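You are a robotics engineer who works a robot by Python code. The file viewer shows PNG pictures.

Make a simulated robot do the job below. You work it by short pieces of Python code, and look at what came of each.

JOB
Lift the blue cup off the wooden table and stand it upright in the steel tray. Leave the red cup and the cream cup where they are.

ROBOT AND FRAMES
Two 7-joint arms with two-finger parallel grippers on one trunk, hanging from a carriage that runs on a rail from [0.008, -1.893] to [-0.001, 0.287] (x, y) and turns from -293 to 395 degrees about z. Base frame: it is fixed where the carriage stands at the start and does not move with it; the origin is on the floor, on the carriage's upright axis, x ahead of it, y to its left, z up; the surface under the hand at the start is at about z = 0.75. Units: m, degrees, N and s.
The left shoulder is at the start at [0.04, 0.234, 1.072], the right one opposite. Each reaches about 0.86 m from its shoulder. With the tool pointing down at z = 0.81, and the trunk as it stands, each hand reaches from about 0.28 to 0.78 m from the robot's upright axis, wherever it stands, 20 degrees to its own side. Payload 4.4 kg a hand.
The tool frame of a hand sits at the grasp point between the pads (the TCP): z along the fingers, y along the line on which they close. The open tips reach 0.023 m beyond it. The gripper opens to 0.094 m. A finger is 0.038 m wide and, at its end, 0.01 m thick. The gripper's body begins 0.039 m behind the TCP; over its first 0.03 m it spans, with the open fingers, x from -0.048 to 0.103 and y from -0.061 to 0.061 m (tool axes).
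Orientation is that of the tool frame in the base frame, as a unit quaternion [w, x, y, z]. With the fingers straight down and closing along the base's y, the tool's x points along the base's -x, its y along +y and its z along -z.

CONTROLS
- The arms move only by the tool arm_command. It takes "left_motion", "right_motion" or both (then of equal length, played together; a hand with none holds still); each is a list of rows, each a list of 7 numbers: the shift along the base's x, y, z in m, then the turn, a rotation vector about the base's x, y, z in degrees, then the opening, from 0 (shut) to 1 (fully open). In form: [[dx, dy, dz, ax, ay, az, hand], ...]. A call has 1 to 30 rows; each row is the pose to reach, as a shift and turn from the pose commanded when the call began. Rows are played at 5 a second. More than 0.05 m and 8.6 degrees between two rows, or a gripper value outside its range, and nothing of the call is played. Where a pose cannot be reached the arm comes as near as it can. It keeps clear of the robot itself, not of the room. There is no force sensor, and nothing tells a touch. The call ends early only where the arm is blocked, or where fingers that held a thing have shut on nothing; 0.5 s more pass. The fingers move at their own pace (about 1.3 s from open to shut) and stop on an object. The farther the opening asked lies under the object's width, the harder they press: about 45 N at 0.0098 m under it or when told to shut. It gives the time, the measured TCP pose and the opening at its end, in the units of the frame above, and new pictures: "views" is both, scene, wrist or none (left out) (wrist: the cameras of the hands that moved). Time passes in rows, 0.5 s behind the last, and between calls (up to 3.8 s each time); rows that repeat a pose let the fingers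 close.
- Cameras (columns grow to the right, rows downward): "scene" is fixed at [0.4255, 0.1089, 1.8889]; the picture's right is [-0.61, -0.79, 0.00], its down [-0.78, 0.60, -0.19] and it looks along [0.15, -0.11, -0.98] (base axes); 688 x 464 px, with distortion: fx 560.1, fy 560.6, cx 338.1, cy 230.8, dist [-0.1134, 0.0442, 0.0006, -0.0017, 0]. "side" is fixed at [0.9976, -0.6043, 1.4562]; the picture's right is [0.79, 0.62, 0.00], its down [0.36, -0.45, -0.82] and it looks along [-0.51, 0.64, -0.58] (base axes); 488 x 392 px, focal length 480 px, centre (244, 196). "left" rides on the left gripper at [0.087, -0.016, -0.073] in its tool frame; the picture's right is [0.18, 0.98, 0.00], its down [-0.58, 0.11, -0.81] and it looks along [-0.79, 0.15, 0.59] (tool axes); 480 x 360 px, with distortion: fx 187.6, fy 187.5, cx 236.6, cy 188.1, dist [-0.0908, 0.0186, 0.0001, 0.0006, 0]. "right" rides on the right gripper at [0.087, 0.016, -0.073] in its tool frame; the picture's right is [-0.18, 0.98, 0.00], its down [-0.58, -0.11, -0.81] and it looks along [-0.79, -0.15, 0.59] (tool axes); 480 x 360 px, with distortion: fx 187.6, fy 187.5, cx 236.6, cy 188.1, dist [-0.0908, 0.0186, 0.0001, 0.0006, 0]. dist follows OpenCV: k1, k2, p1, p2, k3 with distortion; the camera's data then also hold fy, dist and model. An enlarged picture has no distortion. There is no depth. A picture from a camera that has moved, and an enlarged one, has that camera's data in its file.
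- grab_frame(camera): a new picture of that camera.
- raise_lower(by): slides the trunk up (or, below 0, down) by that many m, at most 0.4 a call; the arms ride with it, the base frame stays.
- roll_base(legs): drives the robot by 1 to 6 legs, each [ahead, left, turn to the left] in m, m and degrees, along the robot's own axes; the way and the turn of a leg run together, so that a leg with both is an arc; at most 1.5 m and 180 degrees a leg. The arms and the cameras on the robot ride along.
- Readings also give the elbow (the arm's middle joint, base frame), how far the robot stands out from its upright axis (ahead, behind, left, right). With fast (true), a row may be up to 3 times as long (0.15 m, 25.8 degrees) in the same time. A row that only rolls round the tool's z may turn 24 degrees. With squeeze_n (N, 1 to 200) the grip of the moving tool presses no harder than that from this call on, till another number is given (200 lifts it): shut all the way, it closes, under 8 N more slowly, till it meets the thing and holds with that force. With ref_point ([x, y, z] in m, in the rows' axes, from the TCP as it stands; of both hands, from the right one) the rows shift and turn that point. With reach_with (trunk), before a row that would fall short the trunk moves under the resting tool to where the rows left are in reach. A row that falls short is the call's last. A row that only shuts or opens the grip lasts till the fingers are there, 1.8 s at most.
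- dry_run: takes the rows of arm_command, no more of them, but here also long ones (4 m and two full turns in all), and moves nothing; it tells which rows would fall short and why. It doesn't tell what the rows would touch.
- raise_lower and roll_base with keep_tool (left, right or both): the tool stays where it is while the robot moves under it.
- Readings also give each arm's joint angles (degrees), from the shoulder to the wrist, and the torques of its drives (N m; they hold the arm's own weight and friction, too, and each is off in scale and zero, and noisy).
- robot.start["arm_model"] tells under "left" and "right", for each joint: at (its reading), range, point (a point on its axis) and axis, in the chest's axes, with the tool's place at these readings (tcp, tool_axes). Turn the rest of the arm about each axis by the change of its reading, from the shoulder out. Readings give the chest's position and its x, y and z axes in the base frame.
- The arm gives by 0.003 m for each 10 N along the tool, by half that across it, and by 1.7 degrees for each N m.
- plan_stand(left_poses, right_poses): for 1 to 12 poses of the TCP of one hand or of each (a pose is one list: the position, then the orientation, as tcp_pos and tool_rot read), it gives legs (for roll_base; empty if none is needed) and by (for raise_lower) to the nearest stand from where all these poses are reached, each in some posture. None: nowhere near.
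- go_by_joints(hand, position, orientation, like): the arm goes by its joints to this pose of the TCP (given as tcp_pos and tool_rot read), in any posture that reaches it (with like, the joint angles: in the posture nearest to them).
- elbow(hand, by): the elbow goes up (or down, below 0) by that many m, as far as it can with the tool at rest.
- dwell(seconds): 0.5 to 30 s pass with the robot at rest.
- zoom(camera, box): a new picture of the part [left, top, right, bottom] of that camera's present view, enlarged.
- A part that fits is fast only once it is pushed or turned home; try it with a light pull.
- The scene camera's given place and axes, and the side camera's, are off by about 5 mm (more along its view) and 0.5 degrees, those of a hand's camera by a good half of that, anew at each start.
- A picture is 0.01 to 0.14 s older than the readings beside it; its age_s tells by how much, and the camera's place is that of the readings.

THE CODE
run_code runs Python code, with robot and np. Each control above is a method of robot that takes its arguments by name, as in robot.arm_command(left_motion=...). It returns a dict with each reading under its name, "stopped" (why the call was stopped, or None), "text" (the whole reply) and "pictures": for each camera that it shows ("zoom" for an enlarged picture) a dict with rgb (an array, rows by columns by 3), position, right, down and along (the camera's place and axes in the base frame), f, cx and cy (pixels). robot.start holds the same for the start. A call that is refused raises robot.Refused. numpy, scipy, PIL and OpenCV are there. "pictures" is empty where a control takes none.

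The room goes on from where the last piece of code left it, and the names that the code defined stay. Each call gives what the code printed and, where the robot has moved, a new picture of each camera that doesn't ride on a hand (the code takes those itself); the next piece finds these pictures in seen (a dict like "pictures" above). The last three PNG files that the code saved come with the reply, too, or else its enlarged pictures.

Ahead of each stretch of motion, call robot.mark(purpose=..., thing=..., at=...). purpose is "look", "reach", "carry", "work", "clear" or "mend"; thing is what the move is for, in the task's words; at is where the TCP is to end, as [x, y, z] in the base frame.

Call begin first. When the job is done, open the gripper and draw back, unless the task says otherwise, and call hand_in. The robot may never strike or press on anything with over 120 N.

Request:
begin()

```text
The code runs in /workdir/runs/start0.
t: 0.0
left_tcp_pos: [0.3194, 0.5053, 1.0597]
left_tool_rot: [0.0, 0.0, 1.0, 0.0]
left_grip_width: 0.0938
left_joint angles: [22.8, 120.0, -19.0, 118.0, 117.3, -82.9, 15.4]
left_joint torques: [5.34, 16.14, 8.43, -4.55, -0.06, -0.25, 0.05]
left_elbow: [-0.0003, 0.5621, 1.2468]
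right_tcp_pos: [0.5467, -0.2552, 1.0956]
right_tool_rot: [0.0, 0.001, 1.0, 0.0]
right_grip_width: 0.094
right_joint angles: [96.6, 41.6, -69.1, 90.0, 95.4, -115.2, 50.5]
right_joint torques: [19.21, -3.14, 8.01, -0.4, -0.16, -0.04, -0.13]
right_elbow: [0.3379, -0.4591, 1.1147]
trunk travel left (down, up): [-0.209, 0.561]
robot x, y, heading: [-0.0007, -0.0022, -0.1]
stands out: [0.602, 0.094, 0.641, 0.542]
chest position: [0.0011, 0.0, 1.0708]
chest axes: [[1.0, 0.0, 0.0], [0.0, 1.0, 0.0], [0.0, 0.0, 1.0]]
at 0 s; pictures: scene, side
```

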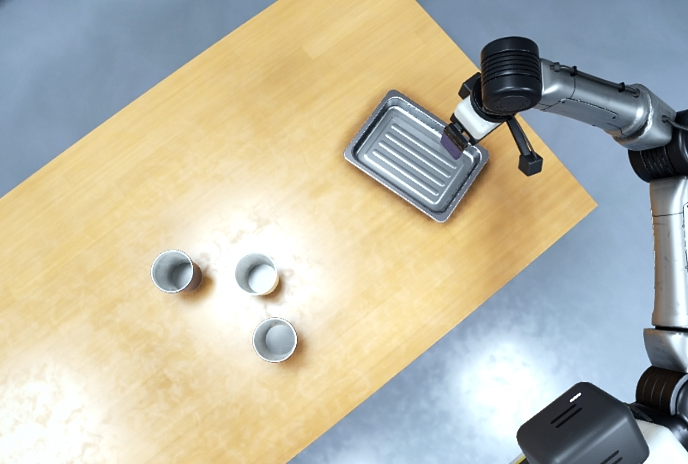

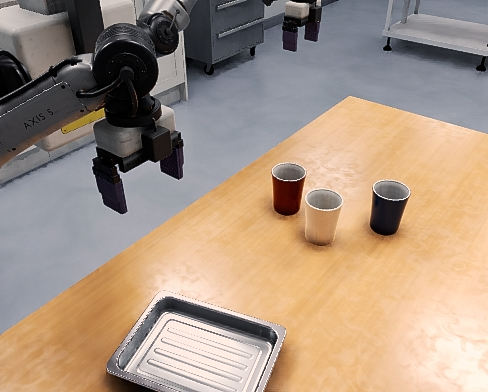

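```python
print(robot.start.keys())
print(robot.start['arm_model'])
for k,p in robot.start['pictures'].items():
    print(k,{a:b for a,b in p.items() if a!='rgb'})
z1=robot.zoom(camera='side',box=[255,140,425,270])
z2=robot.zoom(camera='scene',box=[135,225,325,375])
z3=robot.zoom(camera='scene',box=[325,75,515,235])
for z in (z1,z2,z3):
    p=z['pictures']['zoom'];print(p['rgb'].shape,{a:b for a,b in p.items() if a!='rgb'})
```

```text
dict_keys(['stopped', 'text', 't', 'left_tcp_pos', 'left_tool_rot', 'left_grip_width', 'left_joint angles', 'left_joint torques', 'left_elbow', 'right_tcp_pos', 'right_tool_rot', 'right_grip_width', 'right_joint angles', 'right_joint torques', 'right_elbow', 'trunk travel left (down, up)', 'robot x, y, heading', 'stands out', 'chest position', 'chest axes', 'pictures', 'arm_model'])
{'left': {'at': [22.75, 119.96, -18.99, 117.99, 117.33, -82.94, 15.39], 'range': [[-66.0, 170.0], [-23.0, 147.0], [-147.0, 147.0], [2.0, 144.0], [-164.0, 164.0], [-115.0, 115.0], [-172.0, 172.0]], 'point': [[0.04, 0.1614, 0.0], [0.04, 0.2343, 0.0], [0.0183, 0.3317, 0.0518], [-0.0016, 0.5639, 0.1758], [0.1071, 0.5628, 0.1773], [0.3189, 0.5046, 0.1501], [0.3189, 0.5046, 0.0951]], 'axis': [[0.0, -1.0, 0.0], [0.9222, 0.0, 0.3867], [0.1931, -0.8664, -0.4605], [0.0167, 0.4722, -0.8813], [-0.9569, 0.2631, 0.1228], [-0.2652, -0.9642, -0.0007], [-0.0004, -0.0007, 1.0]], 'slides': [False, False, False, False, False, False, False], 'tcp': [0.319, 0.5047, -0.0119], 'tool_axes': [[-1.0, -0.0002, -0.0004], [-0.0002, 1.0, 0.0007], [0.0004, 0.0007, -1.0]]}, 'right': {'at': [96.56, 41.6, -69.12, 90.0, 95.37, -115.17, 50.51], 'range': [[-66.0, 170.0], [-23.0, 147.0], [-147.0, 147.0], [2.0, 144.0], [-164.0, 164.0], [-115.0, 115.0], [-172.0, 172.0]], 'point': [[0.04, -0.1614, 0.0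], [0.04, -0.2344, 0.0], [0.1235, -0.3089, 0.0096], [0.3362, -0.4611, 0.0453], [0.4194, -0.4091, 0.0922], [0.5468, -0.2545, 0.1863], [0.5468, -0.2545, 0.1313]], 'axis': [[0.0, -1.0, 0.0], [0.1142, 0.0, -0.9935], [0.7429, -0.6639, 0.0854], [-0.3418, -0.2666, 0.9012], [0.5755, 0.6987, 0.425], [0.7717, -0.636, 0.0008], [0.0004, -0.0007, -1.0]], 'slides': [False, False, False, False, False, False, False], 'tcp': [0.5468, -0.2546, 0.0243], 'tool_axes': [[-1.0, 0.0001, -0.0004], [0.0001, 1.0, -0.0007], [0.0004, -0.0007, -1.0]]}}
scene {'position': array([0.4255, 0.1089, 1.8889]), 'right': array([-0.6128, -0.7902,  0.    ]), 'down': array([-0.7766,  0.6022, -0.1852]), 'along': array([ 0.1464, -0.1135, -0.9827]), 'f': 560.1, 'cx': 338.1, 'cy': 230.8, 'fy': 560.6, 'dist': array([-0.1134,  0.0442,  0.0006, -0.0017,  0.    ]), 'model': 'radial', 'age_s': 0.099}
right {'position': array([ 0.4599, -0.2387,  1.1701]), 'right': array([ 1.842e-01,  9.829e-01, -2.000e-04]), 'down': array([ 0.5802, -0.1086,  0.8072]), 'along': array([ 0.7934, -0.1488, -0.5903]), 'f': 187.6, 'cx': 236.6, 'cy': 188.1, 'fy': 187.5, 'dist': array([-0.0908,  0.0186,  0.0001,  0.0006,  0.    ]), 'model': 'radial', 'age_s': 0.023}
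left {'position': array([0.2316, 0.4887, 1.1324]), 'right': array([-0.1857,  0.9826,  0.0024]), 'down': array([0.5806, 0.1078, 0.807 ]), 'along': array([ 0.7927,  0.1513, -0.5905]), 'f': 187.6, 'cx': 236.6, 'cy': 188.1, 'fy': 187.5, 'dist': array([-0.0908,  0.0186,  0.0001,  0.0006,  0.    ]), 'model': 'radial', 'age_s': 0.032}
side {'position': array([ 0.9976, -0.6043,  1.4562]), 'right': array([0.7855, 0.6189, 0.    ]), 'down': array([ 0.3568, -0.4528, -0.8171]), 'along': array([-0.5058,  0.6418, -0.5764]), 'f': 480.3, 'cx': 244.0, 'cy': 196.0, 'age_s': 0.06}
(392, 488, 3) {'position': array([ 0.9976, -0.6043,  1.4562]), 'right': array([0.7855, 0.6189, 0.    ]), 'down': array([ 0.3568, -0.4528, -0.8171]), 'along': array([-0.5058,  0.6418, -0.5764]), 'f': 1378.8, 'cx': -31.6, 'cy': 170.2, 'age_s': 0.06}
(459, 688, 3) {'position': array([0.4255, 0.1089, 1.8889]), 'right': array([-0.6128, -0.7902,  0.    ]), 'down': array([-0.7766,  0.6022, -0.1852]), 'along': array([ 0.1464, -0.1135, -0.9827]), 'f': 1680.7, 'cx': 674.2, 'cy': 17.8, 'age_s': 0.099}
(459, 688, 3) {'position': array([0.4255, 0.1089, 1.8889]), 'right': array([-0.6128, -0.7902,  0.    ]), 'down': array([-0.7766,  0.6022, -0.1852]), 'along': array([ 0.1464, -0.1135, -0.9827]), 'f': 1573.2, 'cx': 108.4, 'cy': 446.7, 'age_s': 0.099}
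at 0 s; pictures: 002_zoom.png, 003_zoom.png, 004_zoom.png
```

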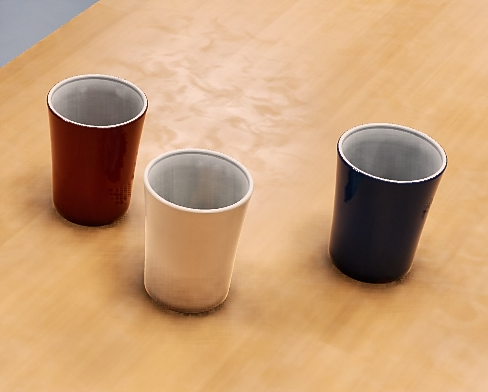

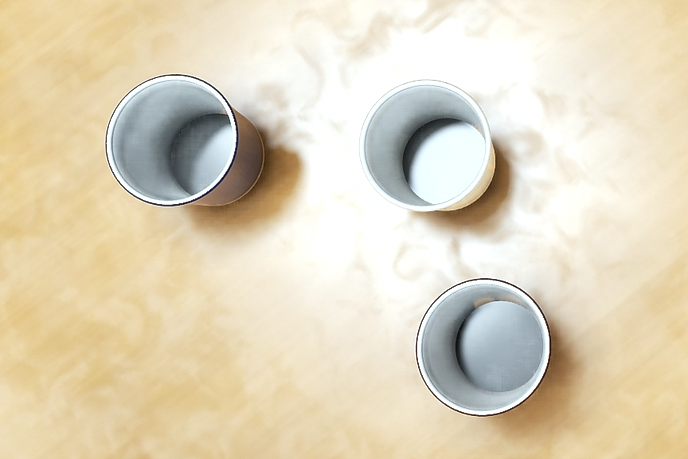

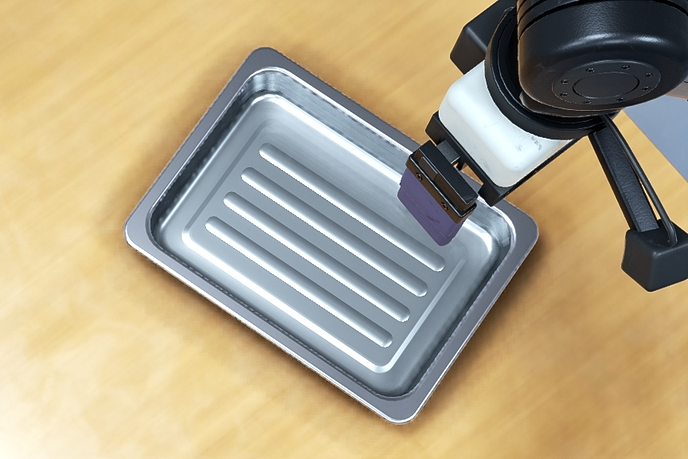

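```python
Z1,Z2,Z3=[z['pictures']['zoom'] for z in (z1,z2,z3)]
import cv2
def ray(p,u,v):
    if 'dist' in p and p.get('dist') is not None:
        K=np.array([[p['f'],0,p['cx']],[0,p.get('fy',p['f']),p['cy']],[0,0,1]])
        x,y=cv2.undistortPoints(np.array([[[u,v]]],float),K,np.array(p['dist']))[0,0]
    else:
        x=(u-p['cx'])/p['f'];y=(v-p['cy'])/p['f']
    d=np.array(p['along'])+x*np.array(p['right'])+y*np.array(p['down'])
    return np.array(p['position']),d/np.linalg.norm(d)
def tri(*rs):
    A=sum(np.eye(3)-np.outer(d,d) for o,d in rs);b=sum((np.eye(3)-np.outer(d,d))@o for o,d in rs)
    x=np.linalg.solve(A,b)
    return x,[np.linalg.norm(np.cross(x-o,d)) for o,d in rs]
def onz(p,u,v,z):
    o,d=ray(p,u,v);return o+d*(z-o[2])/d[2]
def proj(p,X):
    q=np.array(X)-p['position'];x,y,z=q@p['right'],q@p['down'],q@p['along']
    if 'dist' in p:
        K=np.array([[p['f'],0,p['cx']],[0,p.get('fy',p['f']),p['cy']],[0,0,1]])
        return cv2.projectPoints(np.array([[x,y,z]],float),np.zeros(3),np.zeros(3),K,np.array(p['dist']))[0][0,0]
    return np.array([p['cx']+p['f']*x/z,p['cy']+p['f']*y/z])
np.set_printoptions(precision=4,suppress=True)
for n,a,b,r in (('blue',(392,153),(172,140.5),66.5),('cream',(199,180.5),(425.5,145.5),66),('red',(98,101),(483,347),68)):
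    X,e=tri(ray(Z1,*a),ray(Z2,*b));print(n,X,e,'dia',2*r/Z2['f']*((X-Z2['position'])@Z2['along']))
S=robot.start['pictures']
z4=robot.zoom(camera='side',box=[95,262,305,392]);Z4=z4['pictures']['zoom']
z5=robot.zoom(camera='side',box=[355,172,435,242]);Z5=z5['pictures']['zoom']
print('table corner',onz(S['scene'],597,205,.75),onz(S['side'],349,96,.75))
for uv in [(262,42),(120,235),(402,430),(545,228)]: print(onz(Z3,*uv,.78))
from PIL import Image
Image.fromarray(np.hstack([S['left']['rgb'],S['right']['rgb']])).save('w.png')
Image.fromarray(Z4['rgb']).save('a.png');Image.fromarray(Z5['rgb']).save('b.png')
```

```text
blue [0.7106 0.2829 0.8551] [np.float64(0.002188492597843318), np.float64(0.00218849259784327)] dia 0.08213448180352823
cream [0.612  0.161  0.8542] [np.float64(0.001932075192957349), np.float64(0.001932075192957596)] dia 0.08154112807949598
red [0.4917 0.2055 0.8554] [np.float64(0.0015584989982584732), np.float64(0.001558498998258608)] dia 0.08207588274869912
table corner [ 0.2996 -0.4957  0.75  ] [0.2878 0.9103 0.75  ]
[ 0.7651 -0.3009  0.78  ]
[ 0.7108 -0.1231  0.78  ]
[ 0.471  -0.1934  0.78  ]
[ 0.5232 -0.3737  0.78  ]
at 0 s; pictures: w.png, a.png, b.png
```

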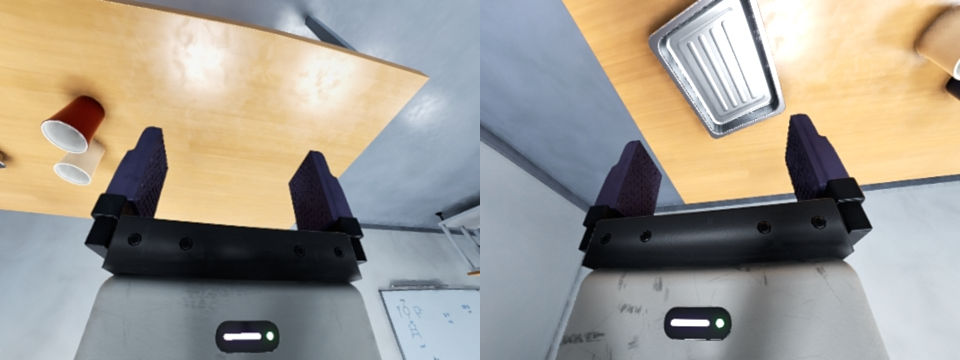

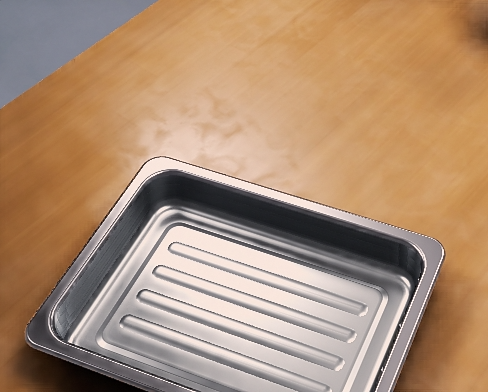

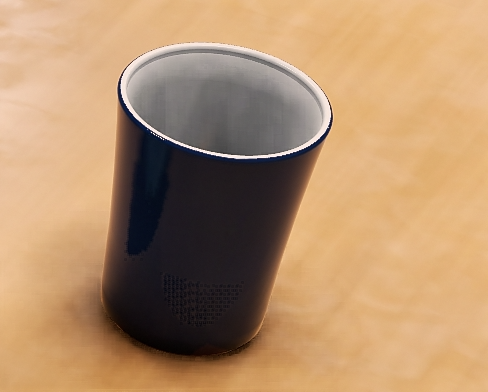

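```python
for n,a,b in (('corner near-left',(153,157),(402,424)),('corner far-left',(441,243),(125,235)),('corner near-right',(26,336),(538,229)),
              ('rib1 a',(172,246),(387,340)),('rib1 b',(364,310),(211,224)),('rib2 a',(157,270),(405,314)),('rib2 b',(352,336),(229,199)),('rib3 a',(141,294),(423,289)),('rib3 b',(339,364),(247,174)),('rib4 a',(124,320),(440,264))):
    print(n,*tri(ray(Z4,*a),ray(Z3,*b)))
from PIL import ImageDraw
def draw(p,circs,name,s=2):
    im=Image.fromarray(p['rgb']).resize((p['rgb'].shape[1]*s,p['rgb'].shape[0]*s),Image.LANCZOS);d=ImageDraw.Draw(im)
    for c,r in circs:
        for t in np.linspace(0,2*np.pi,60):
            u,v=(proj(p,np.array(c)+r*np.array([np.cos(t),np.sin(t),0]))+.5)*s
            d.ellipse([u-1,v-1,u+1,v+1],fill=(0,255,0))
    im.save(name)
C=[([.7106,.2829,.8551],.041),([.7106,.2829,.75],.032)]
draw(Z5,C,'a.png');draw(Z2,C,'b.png')
q=[0,0,1,0]
P=[[.711,.283,.83]+q,[.711,.283,.97]+q,[.618,-.248,.835]+q,[.618,-.248,.95]+q]
print(robot.plan_stand(left_poses=P)['text'])
print(robot.plan_stand(right_poses=P)['text'])
print(robot.plan_stand(left_poses=P[:2])['text'])
```

```text
corner near-left [ 0.4743 -0.1963  0.7802] [np.float64(0.000154035911899586), np.float64(0.00015403591189953303)]
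corner far-left [ 0.7092 -0.1249  0.7815] [np.float64(0.0013179850756595095), np.float64(0.001317985075659522)]
corner near-right [ 0.5264 -0.3691  0.7787] [np.float64(0.0007797364288461192), np.float64(0.0007797364288460182)]
rib1 a [ 0.5321 -0.236   0.7508] [np.float64(0.0005072089435142711), np.float64(0.0005072089435142168)]
rib1 b [ 0.6848 -0.1886  0.7482] [np.float64(0.0016199602920171166), np.float64(0.001619960292016961)]
rib2 a [ 0.5394 -0.2594  0.7507] [np.float64(0.0006227452396877159), np.float64(0.0006227452396876947)]
rib2 b [ 0.6918 -0.2118  0.7484] [np.float64(0.0014532054778406873), np.float64(0.0014532054778407372)]
rib3 a [ 0.546  -0.2824  0.7509] [np.float64(0.0006640023854813725), np.float64(0.0006640023854813157)]
rib3 b [ 0.6988 -0.2354  0.7483] [np.float64(0.0011541309148854198), np.float64(0.001154130914885264)]
rib4 a [ 0.553  -0.3055  0.7503] [np.float64(0.00029404105494464257), np.float64(0.00029404105494460414)]
legs: [[0.0, 0.0, -60.0]]
by: 0.0
legs: [[-0.0006, 0.15, 0.0], [0.0, 0.0, 60.0]]
by: 0.0
legs: [[-0.0003, 0.07, 0.0], [0.0, 0.0, -30.0]]
by: 0.0
at 0 s; pictures: scene, side, a.png, b.png
```

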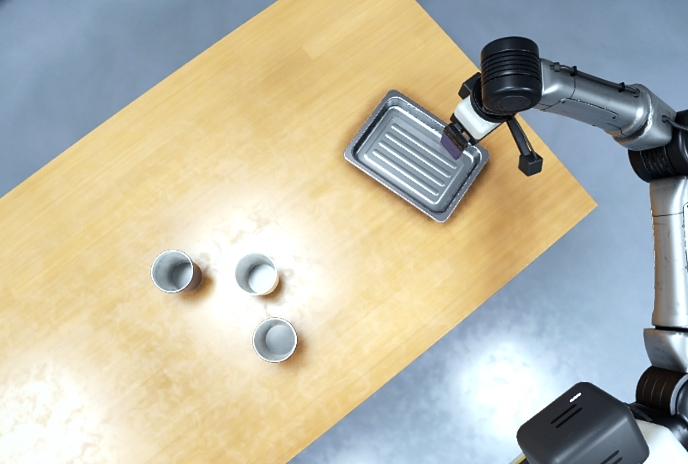

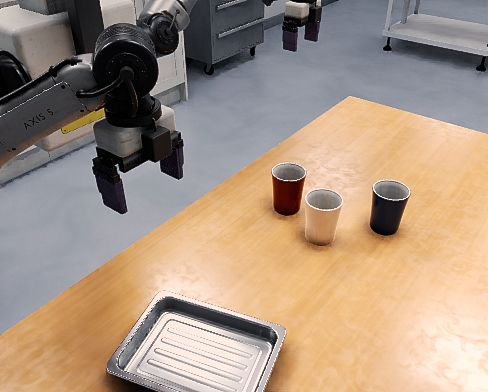

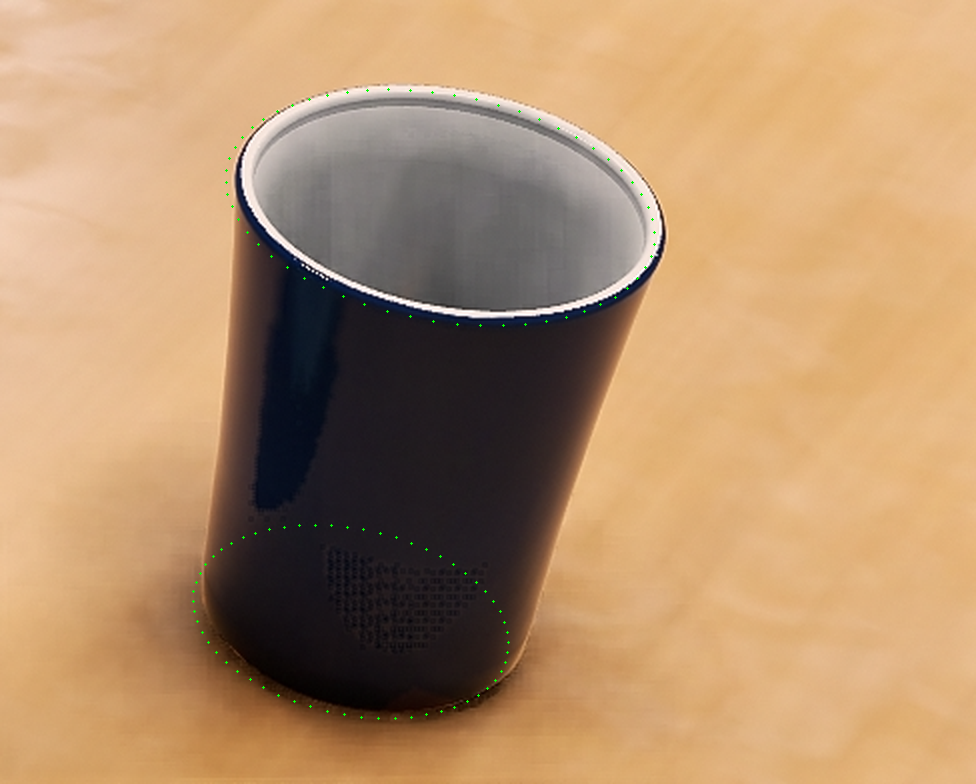

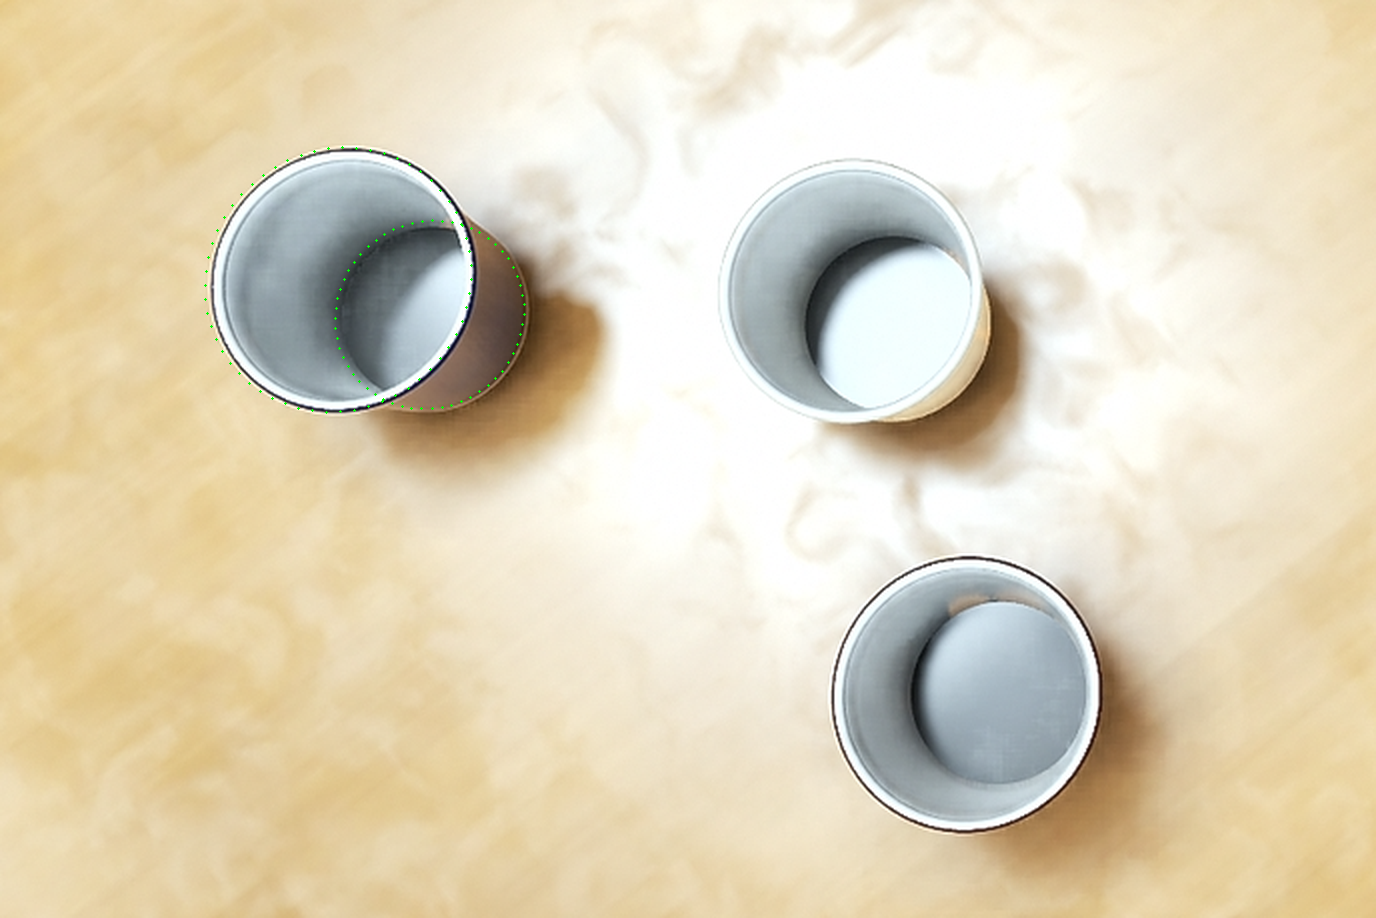

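```python
from scipy.spatial.transform import Rotation as R
from scipy.optimize import least_squares
L0=np.array(robot.start['left_tcp_pos'])
for tgt in ([[.711,.283,.93],[.711,.283,.83],[.711,.283,.98]],[[.711,.283,.93],[.618,-.248,.95],[.618,-.248,.835]]):
    print(robot.dry_run(left_motion=[list(np.array(t)-L0)+[0,0,0,1] for t in tgt])['text'])
M=robot.start['arm_model']['left']
pts=np.array(M['point']);print('upper',np.linalg.norm(pts[3]-pts[1]),'fore',np.linalg.norm(pts[5]-pts[3]))
def fk(q):
    T=np.eye(4);el=None
    for i in range(7):
        if i==3: el=T[:3,:3]@pts[3]+T[:3,3]
        a=np.array(M['axis'][i]);a/=np.linalg.norm(a)
        r=R.from_rotvec(a*np.radians(q[i]-M['at'][i])).as_matrix()
        A=np.eye(4);A[:3,:3]=r;A[:3,3]=pts[i]-r@pts[i];T=T@A
    return T[:3,:3]@np.array(M['tcp'])+T[:3,3],T[:3,:3]@np.array(M['tool_axes']).T,el
for h in (0,-20,-30,-40,-45,-50,-60):
    sh=R.from_euler('z',h,degrees=True).apply([.04,.234,0])+[0,0,1.071]
    print(h,[round(np.linalg.norm(np.array(p[:3])+[0,0,.162]-sh),3) for p in P], R.from_euler('z',h,degrees=True).apply(L0), R.from_euler('z',h,degrees=True).apply(robot.start['right_tcp_pos']),R.from_euler('z',h,degrees=True).apply(robot.start['right_elbow']))
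Image.fromarray(S['right']['rgb'][::-1,::-1]).resize((960,720),Image.LANCZOS).save('a.png')
for uv in [(0,128),(50,160),(100,198)]: print(onz(S['right'],*uv,0))
```

```text
every row is in reach
left hand would fall short: row 2, 3 (row 2: joint 2 at its end (1 is at the shoulder); short by 0.116 m and 0.0 degrees; no clear posture reaches the last pose from here; with reach_with the robot looks for a place from which the rows are in reach)
upper 0.37586215558366604 fore 0.3269514184095245
0 [np.float64(0.677), np.float64(0.676), np.float64(0.756), np.float64(0.754)] [0.3194 0.5053 1.0597] [ 0.5467 -0.2552  1.0956] [ 0.3379 -0.4591  1.1147]
-20 [np.float64(0.604), np.float64(0.601), np.float64(0.68), np.float64(0.677)] [0.473  0.3656 1.0597] [ 0.4264 -0.4268  1.0956] [ 0.1605 -0.547   1.1147]
-30 [np.float64(0.574), np.float64(0.572), np.float64(0.639), np.float64(0.636)] [0.5293 0.2779 1.0597] [ 0.3459 -0.4944  1.0956] [ 0.0631 -0.5665  1.1147]
-40 [np.float64(0.551), np.float64(0.549), np.float64(0.598), np.float64(0.595)] [0.5695 0.1818 1.0597] [ 0.2548 -0.5469  1.0956] [-0.0363 -0.5689  1.1147]
-45 [np.float64(0.543), np.float64(0.541), np.float64(0.578), np.float64(0.574)] [0.5832 0.1315 1.0597] [ 0.2061 -0.567   1.0956] [-0.0857 -0.5636  1.1147]
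-50 [np.float64(0.538), np.float64(0.535), np.float64(0.558), np.float64(0.555)] [0.5924 0.0801 1.0597] [ 0.1559 -0.5828  1.0956] [-0.1345 -0.554   1.1147]
-60 [np.float64(0.534), np.float64(0.531), np.float64(0.52), np.float64(0.517)] [ 0.5973 -0.024   1.0597] [ 0.0523 -0.6011  1.0956] [-0.2286 -0.5222  1.1147]
[ 0.8881 -2.2376  0.    ]
[ 1.2672 -2.1811  0.    ]
[ 1.9286 -2.1842  0.    ]
at 0 s; pictures: scene, side, a.png
```

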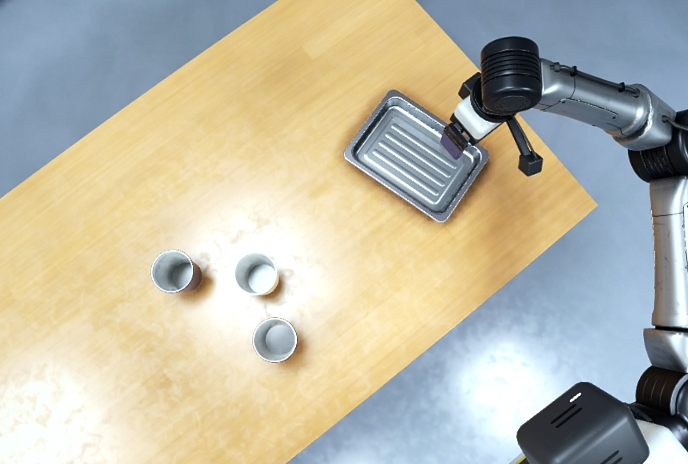

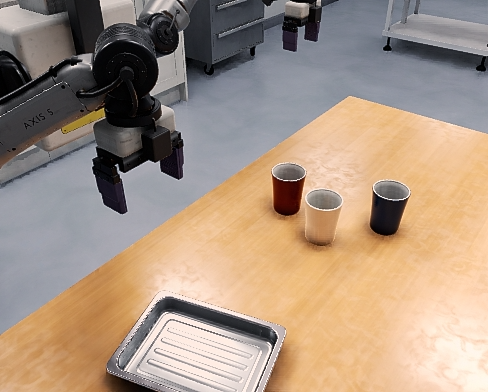

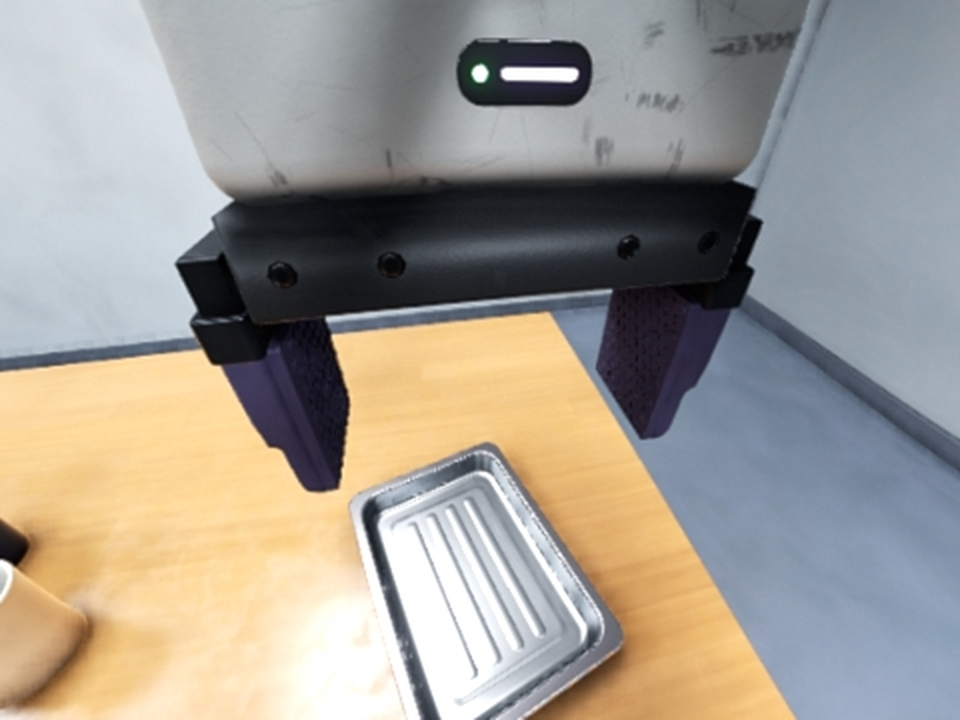

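```python
def rot(q): return R.from_quat([q[1],q[2],q[3],q[0]])
def down(yaw): return R.from_euler('z',yaw,degrees=True)*rot([0,0,1,0])
def ease(n):
    t=np.arange(1,n+1)/n
    return .5-.5*np.cos(np.pi*t)
def bez(ctrl,n):
    c=np.array(ctrl,float);t=np.linspace(0,1,400)[:,None,None];p=np.repeat(c[None],400,0)
    while p.shape[1]>1: p=p[:,:-1]*(1-t)+p[:,1:]*t
    p=p[:,0];s=np.r_[0,np.cumsum(np.linalg.norm(np.diff(p,axis=0),axis=1))]
    return np.array([np.interp(ease(n)*s[-1],s,p[:,k]) for k in range(3)]).T
pre=np.array([.711,.283,.912])
robot.mark(purpose='reach',thing='blue cup',at=[.711,.283,.832])
r=robot.roll_base(legs=[[0,0,-35]]);print(r['text'])
if not r['stopped']:
    p0=np.array(r['left_tcp_pos']);rv=(down(-35)*rot(r['left_tool_rot']).inv()).as_rotvec(degrees=True)
    path=bez([p0,pre+[0,0,.09],pre],10)
    rows=[[float(x) for x in list(p-p0)+list(rv*s)+[1]] for p,s in zip(path,ease(10))]
    d=robot.dry_run(left_motion=rows)['text'];print(d)
    if 'every row is in reach' in d:
        r=robot.arm_command(left_motion=rows,views='wrist');print(r['text'])
        W=r['pictures']['left'];print({a:b for a,b in W.items() if a!='rgb'})
        draw(W,C,'a.png')
```

```text
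t: 2.2
left_tcp_pos: [0.5506, 0.2286, 1.0598]
left_tool_rot: [0.0, 0.302, 0.953, 0.001]
left_grip_width: 0.0938
left_joint angles: [22.7, 120.0, -19.0, 118.0, 117.3, -83.0, 15.4]
left_joint torques: [5.69, 15.7, 8.15, -4.21, -0.01, -0.17, 0.04]
left_elbow: [0.3192, 0.462, 1.2473]
right_tcp_pos: [0.3005, -0.5224, 1.0954]
right_tool_rot: [0.0, 0.302, 0.953, 0.0]
right_grip_width: 0.094
right_joint angles: [96.5, 41.6, -69.1, 90.0, 95.4, -115.2, 50.5]
right_joint torques: [19.73, -3.26, 7.37, -1.44, 0.0, -0.13, 0.0]
right_elbow: [0.0092, -0.5695, 1.1184]
trunk travel left (down, up): [-0.209, 0.561]
robot x, y, heading: [-0.0025, -0.0006, -35.1]
stands out: [0.602, 0.094, 0.642, 0.542]
chest position: [0.0012, 0.0003, 1.0708]
chest axes: [[0.8175, -0.576, -0.0001], [0.576, 0.8175, 0.0003], [-0.0001, -0.0003, 1.0]]
every row is in reach
t: 4.5
left_tcp_pos: [0.7126, 0.2838, 0.9125]
left_tool_rot: [0.0, 0.302, 0.953, 0.0]
left_grip_width: 0.0938
left_joint angles: [-20.8, 105.9, 3.2, 86.0, 106.8, -73.4, -3.1]
left_joint torques: [10.99, 20.91, 9.28, -2.82, -0.1, -0.23, 0.09]
left_elbow: [0.4252, 0.4232, 1.1597]
right_tcp_pos: [0.3001, -0.5228, 1.0956]
right_tool_rot: [0.0, 0.302, 0.953, 0.0]
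right_grip_width: 0.094
right_joint angles: [96.5, 41.6, -69.1, 90.0, 95.3, -115.1, 50.5]
right_joint torques: [19.13, -2.14, 7.82, -0.27, -0.01, -0.06, -0.09]
right_elbow: [0.0092, -0.5695, 1.1184]
left joints allow a turn about the tool's z of: [170.0, -200.0]
trunk travel left (down, up): [-0.209, 0.561]
robot x, y, heading: [-0.0025, -0.0006, -35.1]
stands out: [0.602, 0.094, 0.702, 0.542]
chest position: [0.0011, 0.0001, 1.0713]
chest axes: [[0.8172, -0.5763, -0.0001], [0.5763, 0.8172, 0.0], [0.0001, -0.0001, 1.0]]
{'position': array([0.6321, 0.3211, 0.9843]), 'right': array([ 0.4169,  0.909 , -0.0008]), 'down': array([ 0.5376, -0.2458,  0.8066]), 'along': array([ 0.733 , -0.3367, -0.5911]), 'f': 187.6, 'cx': 236.6, 'cy': 188.1, 'fy': 187.5, 'dist': array([-0.0908,  0.0186,  0.0001,  0.0006,  0.    ]), 'model': 'radial', 'age_s': 0.04}
at 5 s; pictures: scene, side, a.png
```

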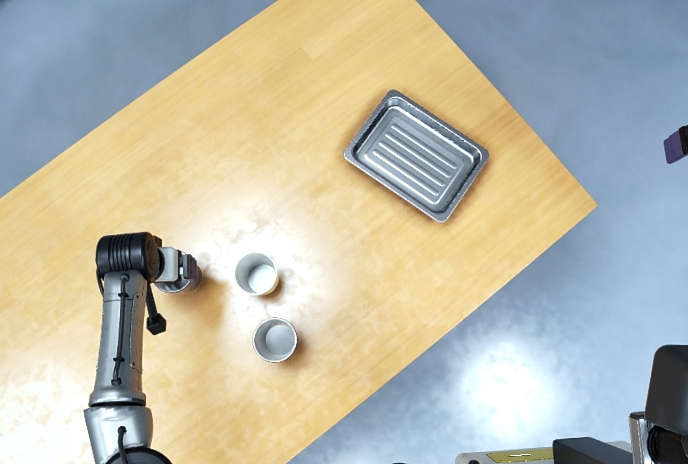

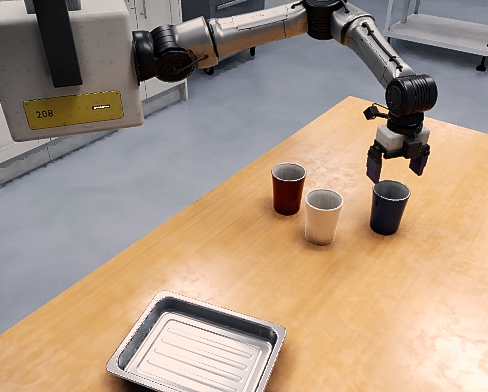

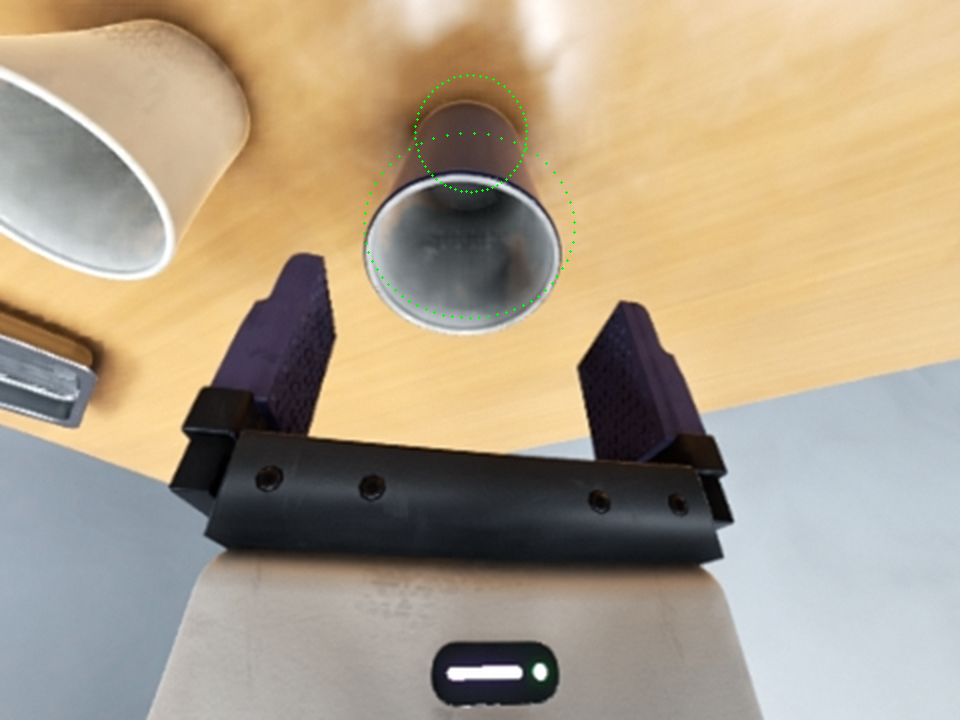

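```python
ZW=robot.zoom(camera='left',box=[130,35,350,200])['pictures']['zoom']
ZS=robot.zoom(camera='side',box=[335,130,465,240])['pictures']['zoom']
ZC=robot.zoom(camera='scene',box=[120,230,240,310])['pictures']['zoom']
tcp=np.array(r['left_tcp_pos']);Rt=rot(r['left_tool_rot'])
tips=[tcp+Rt.apply([x,y,.023]) for x in(-.019,.019) for y in(-.047,.047,-.057,.057)]
for p,n in((ZW,'a.png'),(ZS,'b.png'),(ZC,'c.png')):
    draw(p,[(t,.0004) for t in tips],n)
rim=np.array([(364,250),(462,172),(563,258),(465,335),(392,193),(535,200),(392,309),(535,311)])/2-.5
def fitc(p,uv,z):
    X=np.array([onz(p,*a,z) for a in uv])[:,:2]
    s=least_squares(lambda c:np.linalg.norm(X-c[:2],axis=1)-c[2],[.71,.28,.04]);return s.x,np.abs(s.fun).max()
for z in(.845,.85,.855,.86,.865):print(z,*fitc(W,rim,z))
```

```text
0.845 [0.7273 0.2718 0.0442] 0.0005444026834354881
0.85 [0.7239 0.2736 0.0426] 0.0005248631668056877
0.855 [0.7205 0.2753 0.0411] 0.0005053215772178599
0.86 [0.7171 0.2771 0.0395] 0.0004857805767780471
0.865 [0.7137 0.2789 0.0379] 0.00046623993687183035
at 5 s; pictures: a.png, b.png, c.png
```

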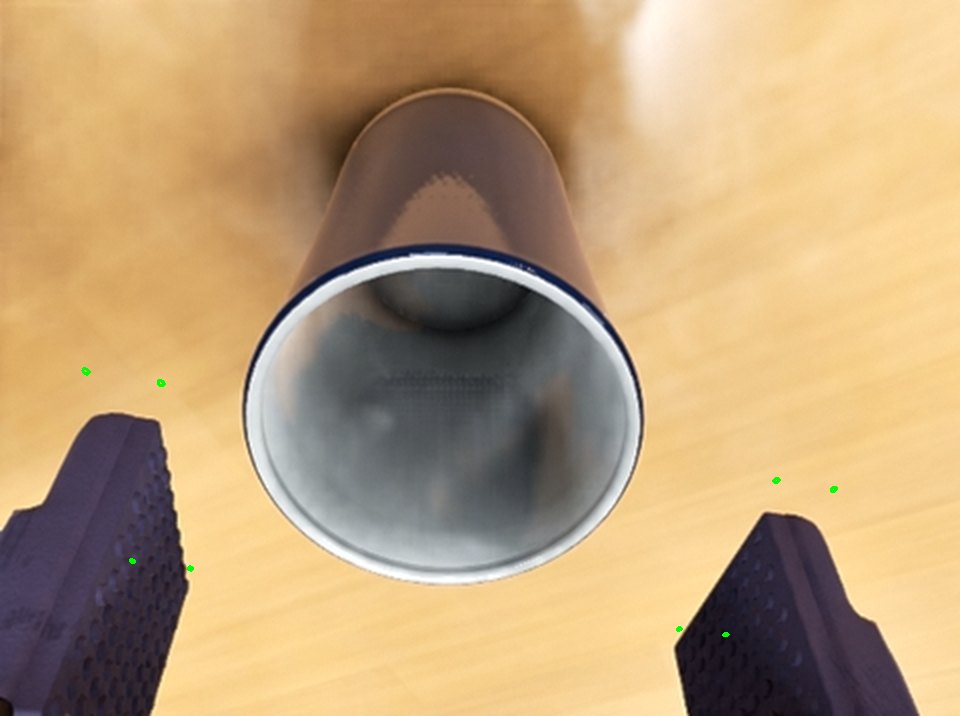

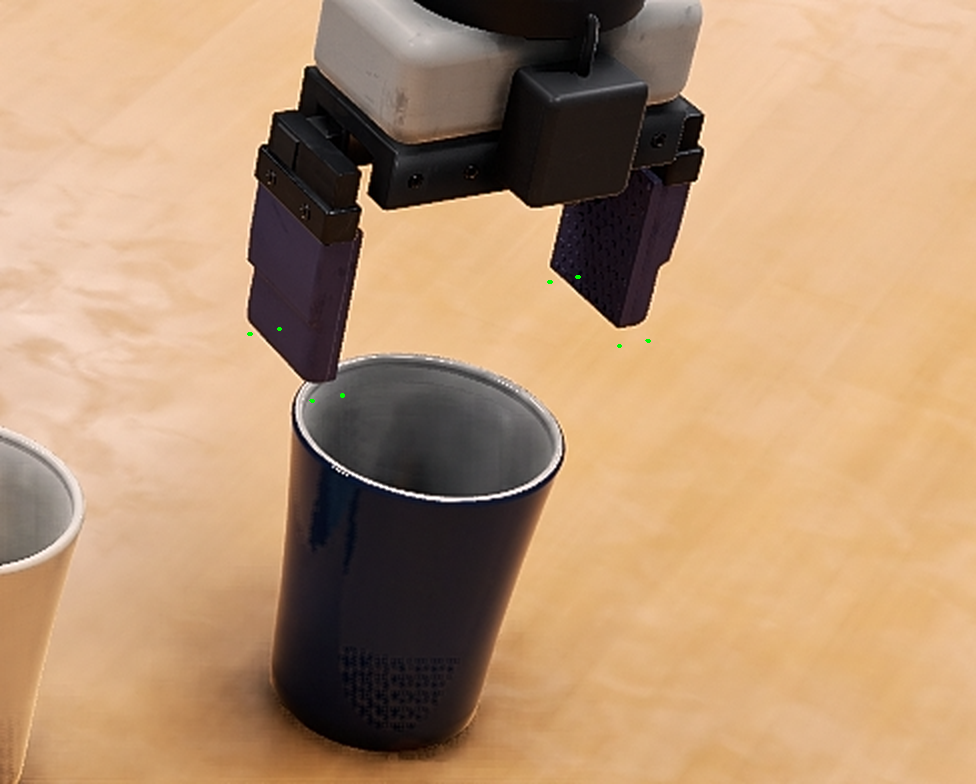

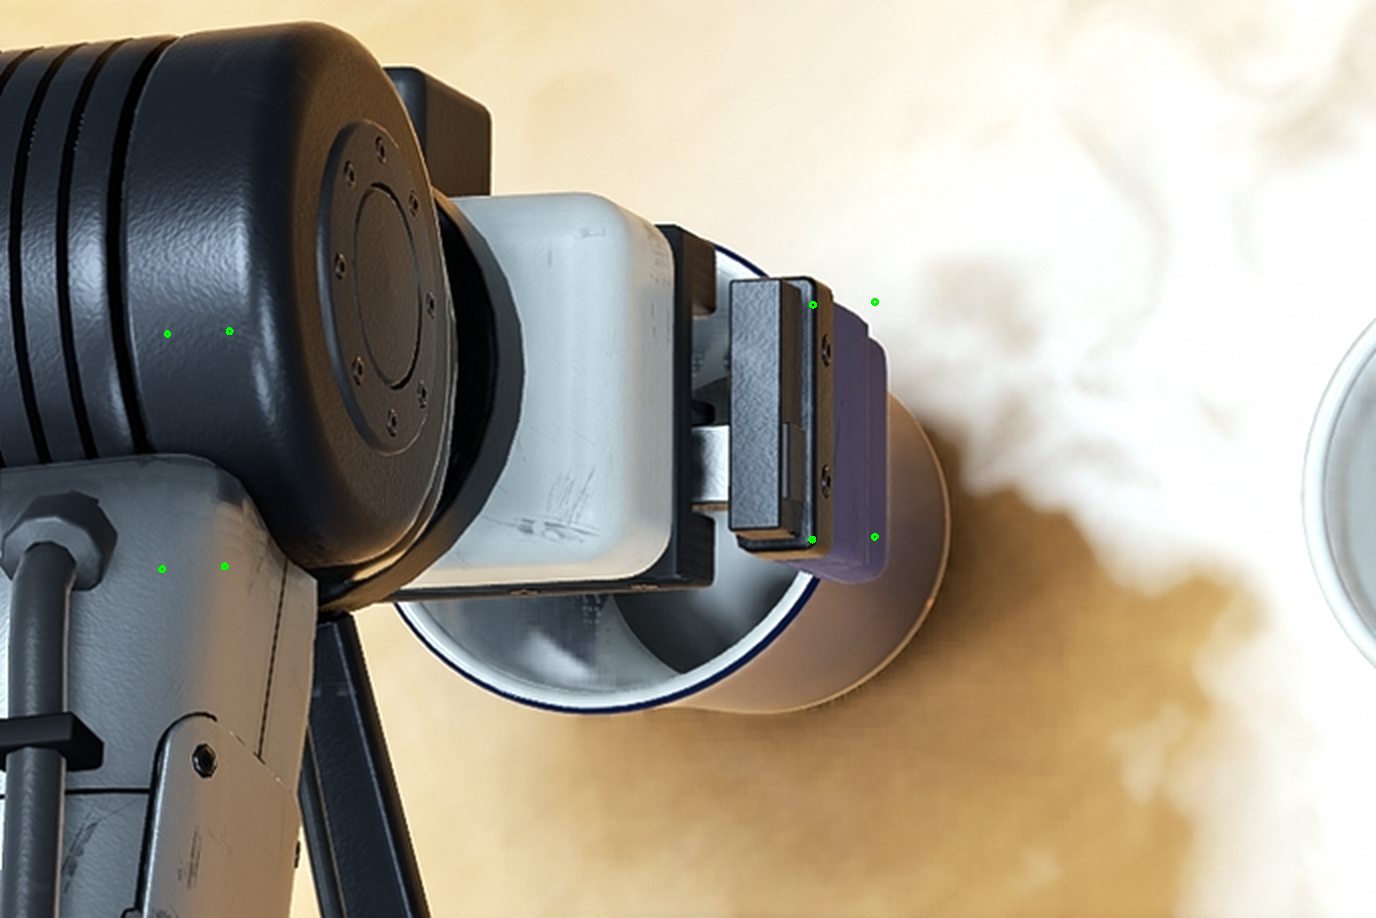

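```python
def rows_for(path,p0,g): return [[float(x) for x in list(p-p0)+[0,0,0,g]] for p in path]
G=np.array([.7172,.2778,.838])
robot.mark(purpose='reach',thing='blue cup',at=G.tolist())
p0=np.array(r['left_tcp_pos'])
path=bez([p0,[G[0],G[1],.905],[G[0],G[1],.895],G],7)
print(path)
r=robot.arm_command(left_motion=rows_for(path,p0,1)+rows_for([G],p0,0),squeeze_n=20,views='wrist');print(r['text'])
W2=r['pictures']['left'];draw(W2,[([G[0],G[1],.856],.041)],'a.png')
ZS2=robot.zoom(camera='side',box=[335,140,465,250])['pictures']['zoom'];draw(ZS2,[],'b.png')
```

```text
[[0.7141 0.2819 0.9096]
 [0.7162 0.2791 0.8997]
 [0.717  0.2781 0.8845]
 [0.7172 0.2779 0.8676]
 [0.7172 0.2778 0.8523]
 [0.7172 0.2778 0.8418]
 [0.7172 0.2778 0.838 ]]
t: 11.2
left_tcp_pos: [0.7155, 0.2775, 0.8364]
left_tool_rot: [0.002, 0.301, 0.954, 0.0]
left_grip_width: 0.0
left_joint angles: [-38.4, 106.8, 9.3, 83.9, 108.2, -62.1, -3.4]
left_joint torques: [11.44, 17.77, 8.91, -3.76, 0.0, -0.23, 0.01]
left_elbow: [0.4519, 0.4058, 1.1404]
right_tcp_pos: [0.3, -0.5228, 1.0955]
right_tool_rot: [0.0, 0.302, 0.953, 0.0]
right_grip_width: 0.094
right_joint angles: [96.5, 41.6, -69.1, 90.0, 95.3, -115.1, 50.5]
right_joint torques: [18.67, -2.44, 7.95, -0.48, -0.01, -0.16, -0.16]
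right_elbow: [0.0092, -0.5695, 1.1184]
left joints allow a turn about the tool's z of: [170.0, -200.0]
trunk travel left (down, up): [-0.209, 0.561]
robot x, y, heading: [-0.0025, -0.0006, -35.1]
stands out: [0.602, 0.094, 0.69, 0.542]
chest position: [0.001, 0.0001, 1.0713]
chest axes: [[0.8172, -0.5763, -0.0001], [0.5763, 0.8172, 0.0], [0.0001, -0.0001, 1.0]]
at 11 s; pictures: scene, side, a.png, b.png
```

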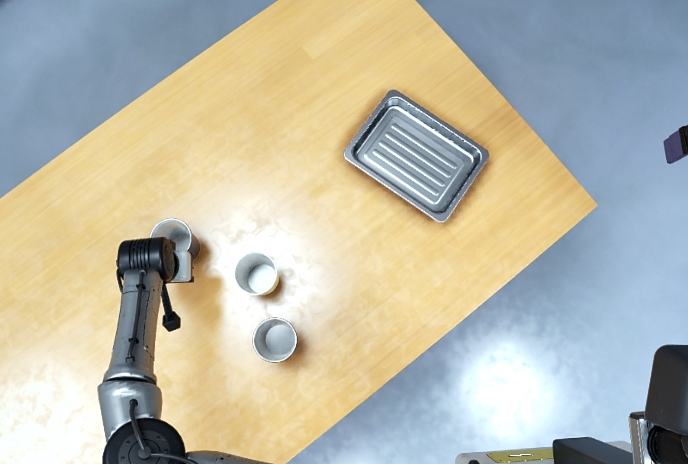

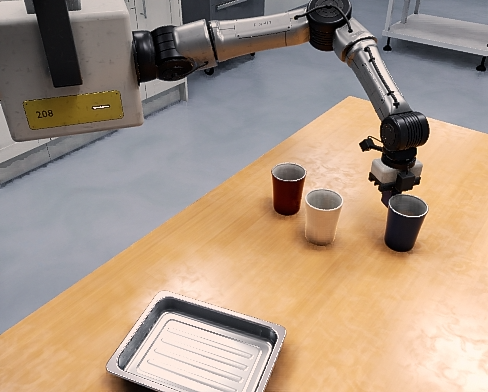

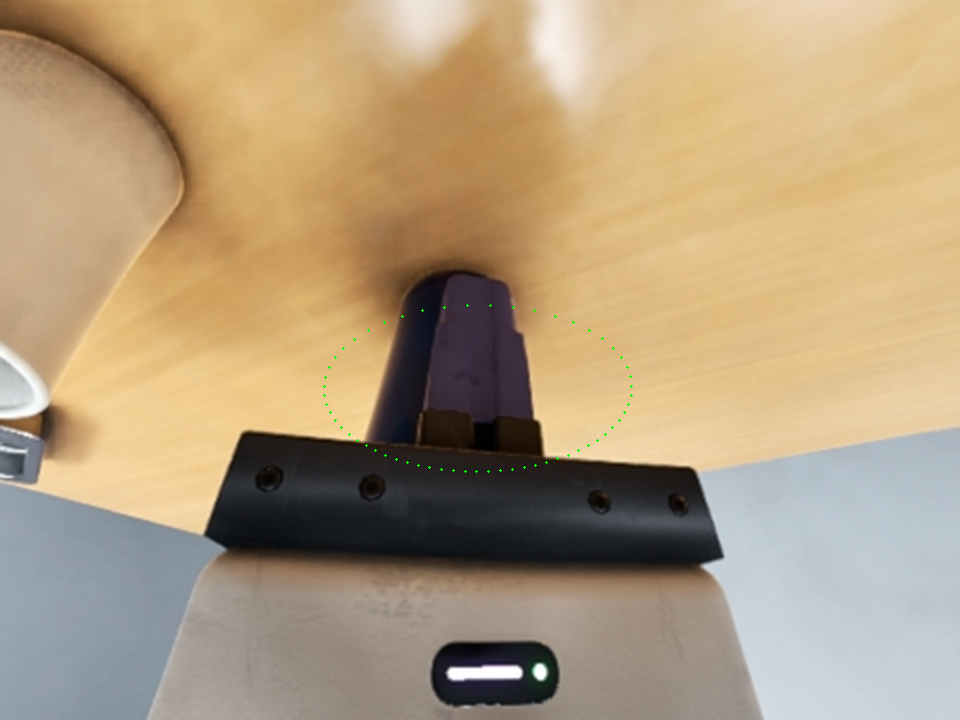

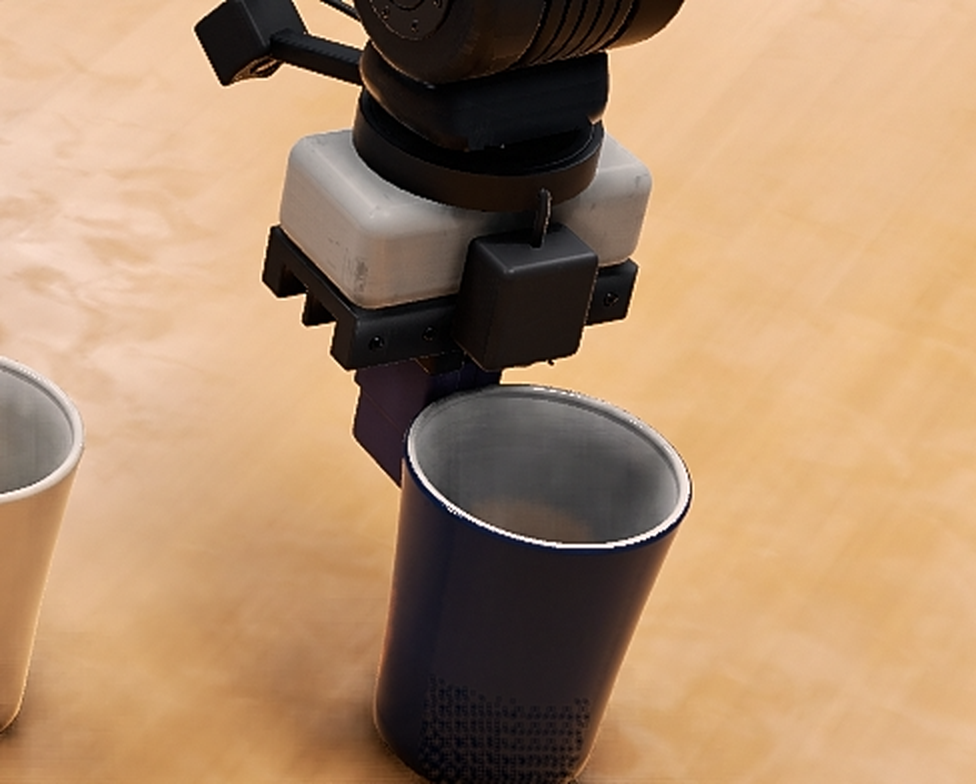

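```python
ZC2=robot.zoom(camera='scene',box=[115,205,235,295])['pictures']['zoom']
ZS3=robot.zoom(camera='side',box=[355,170,455,260])['pictures']['zoom']
ZW2=robot.zoom(camera='left',box=[160,110,310,235])['pictures']['zoom']
tcp=np.array(r['left_tcp_pos']);Rt=rot(r['left_tool_rot'])
c=tcp+Rt.apply([-.06,0,0]);print(c)
C2=[([c[0],c[1],.856],.041),([c[0],c[1],.75],.032)]
draw(ZC2,C2,'a.png');draw(ZS3,C2,'b.png');draw(ZW2,C2,'c.png')
```

```text
[0.7646 0.2431 0.8366]
at 11 s; pictures: a.png, b.png, c.png
```

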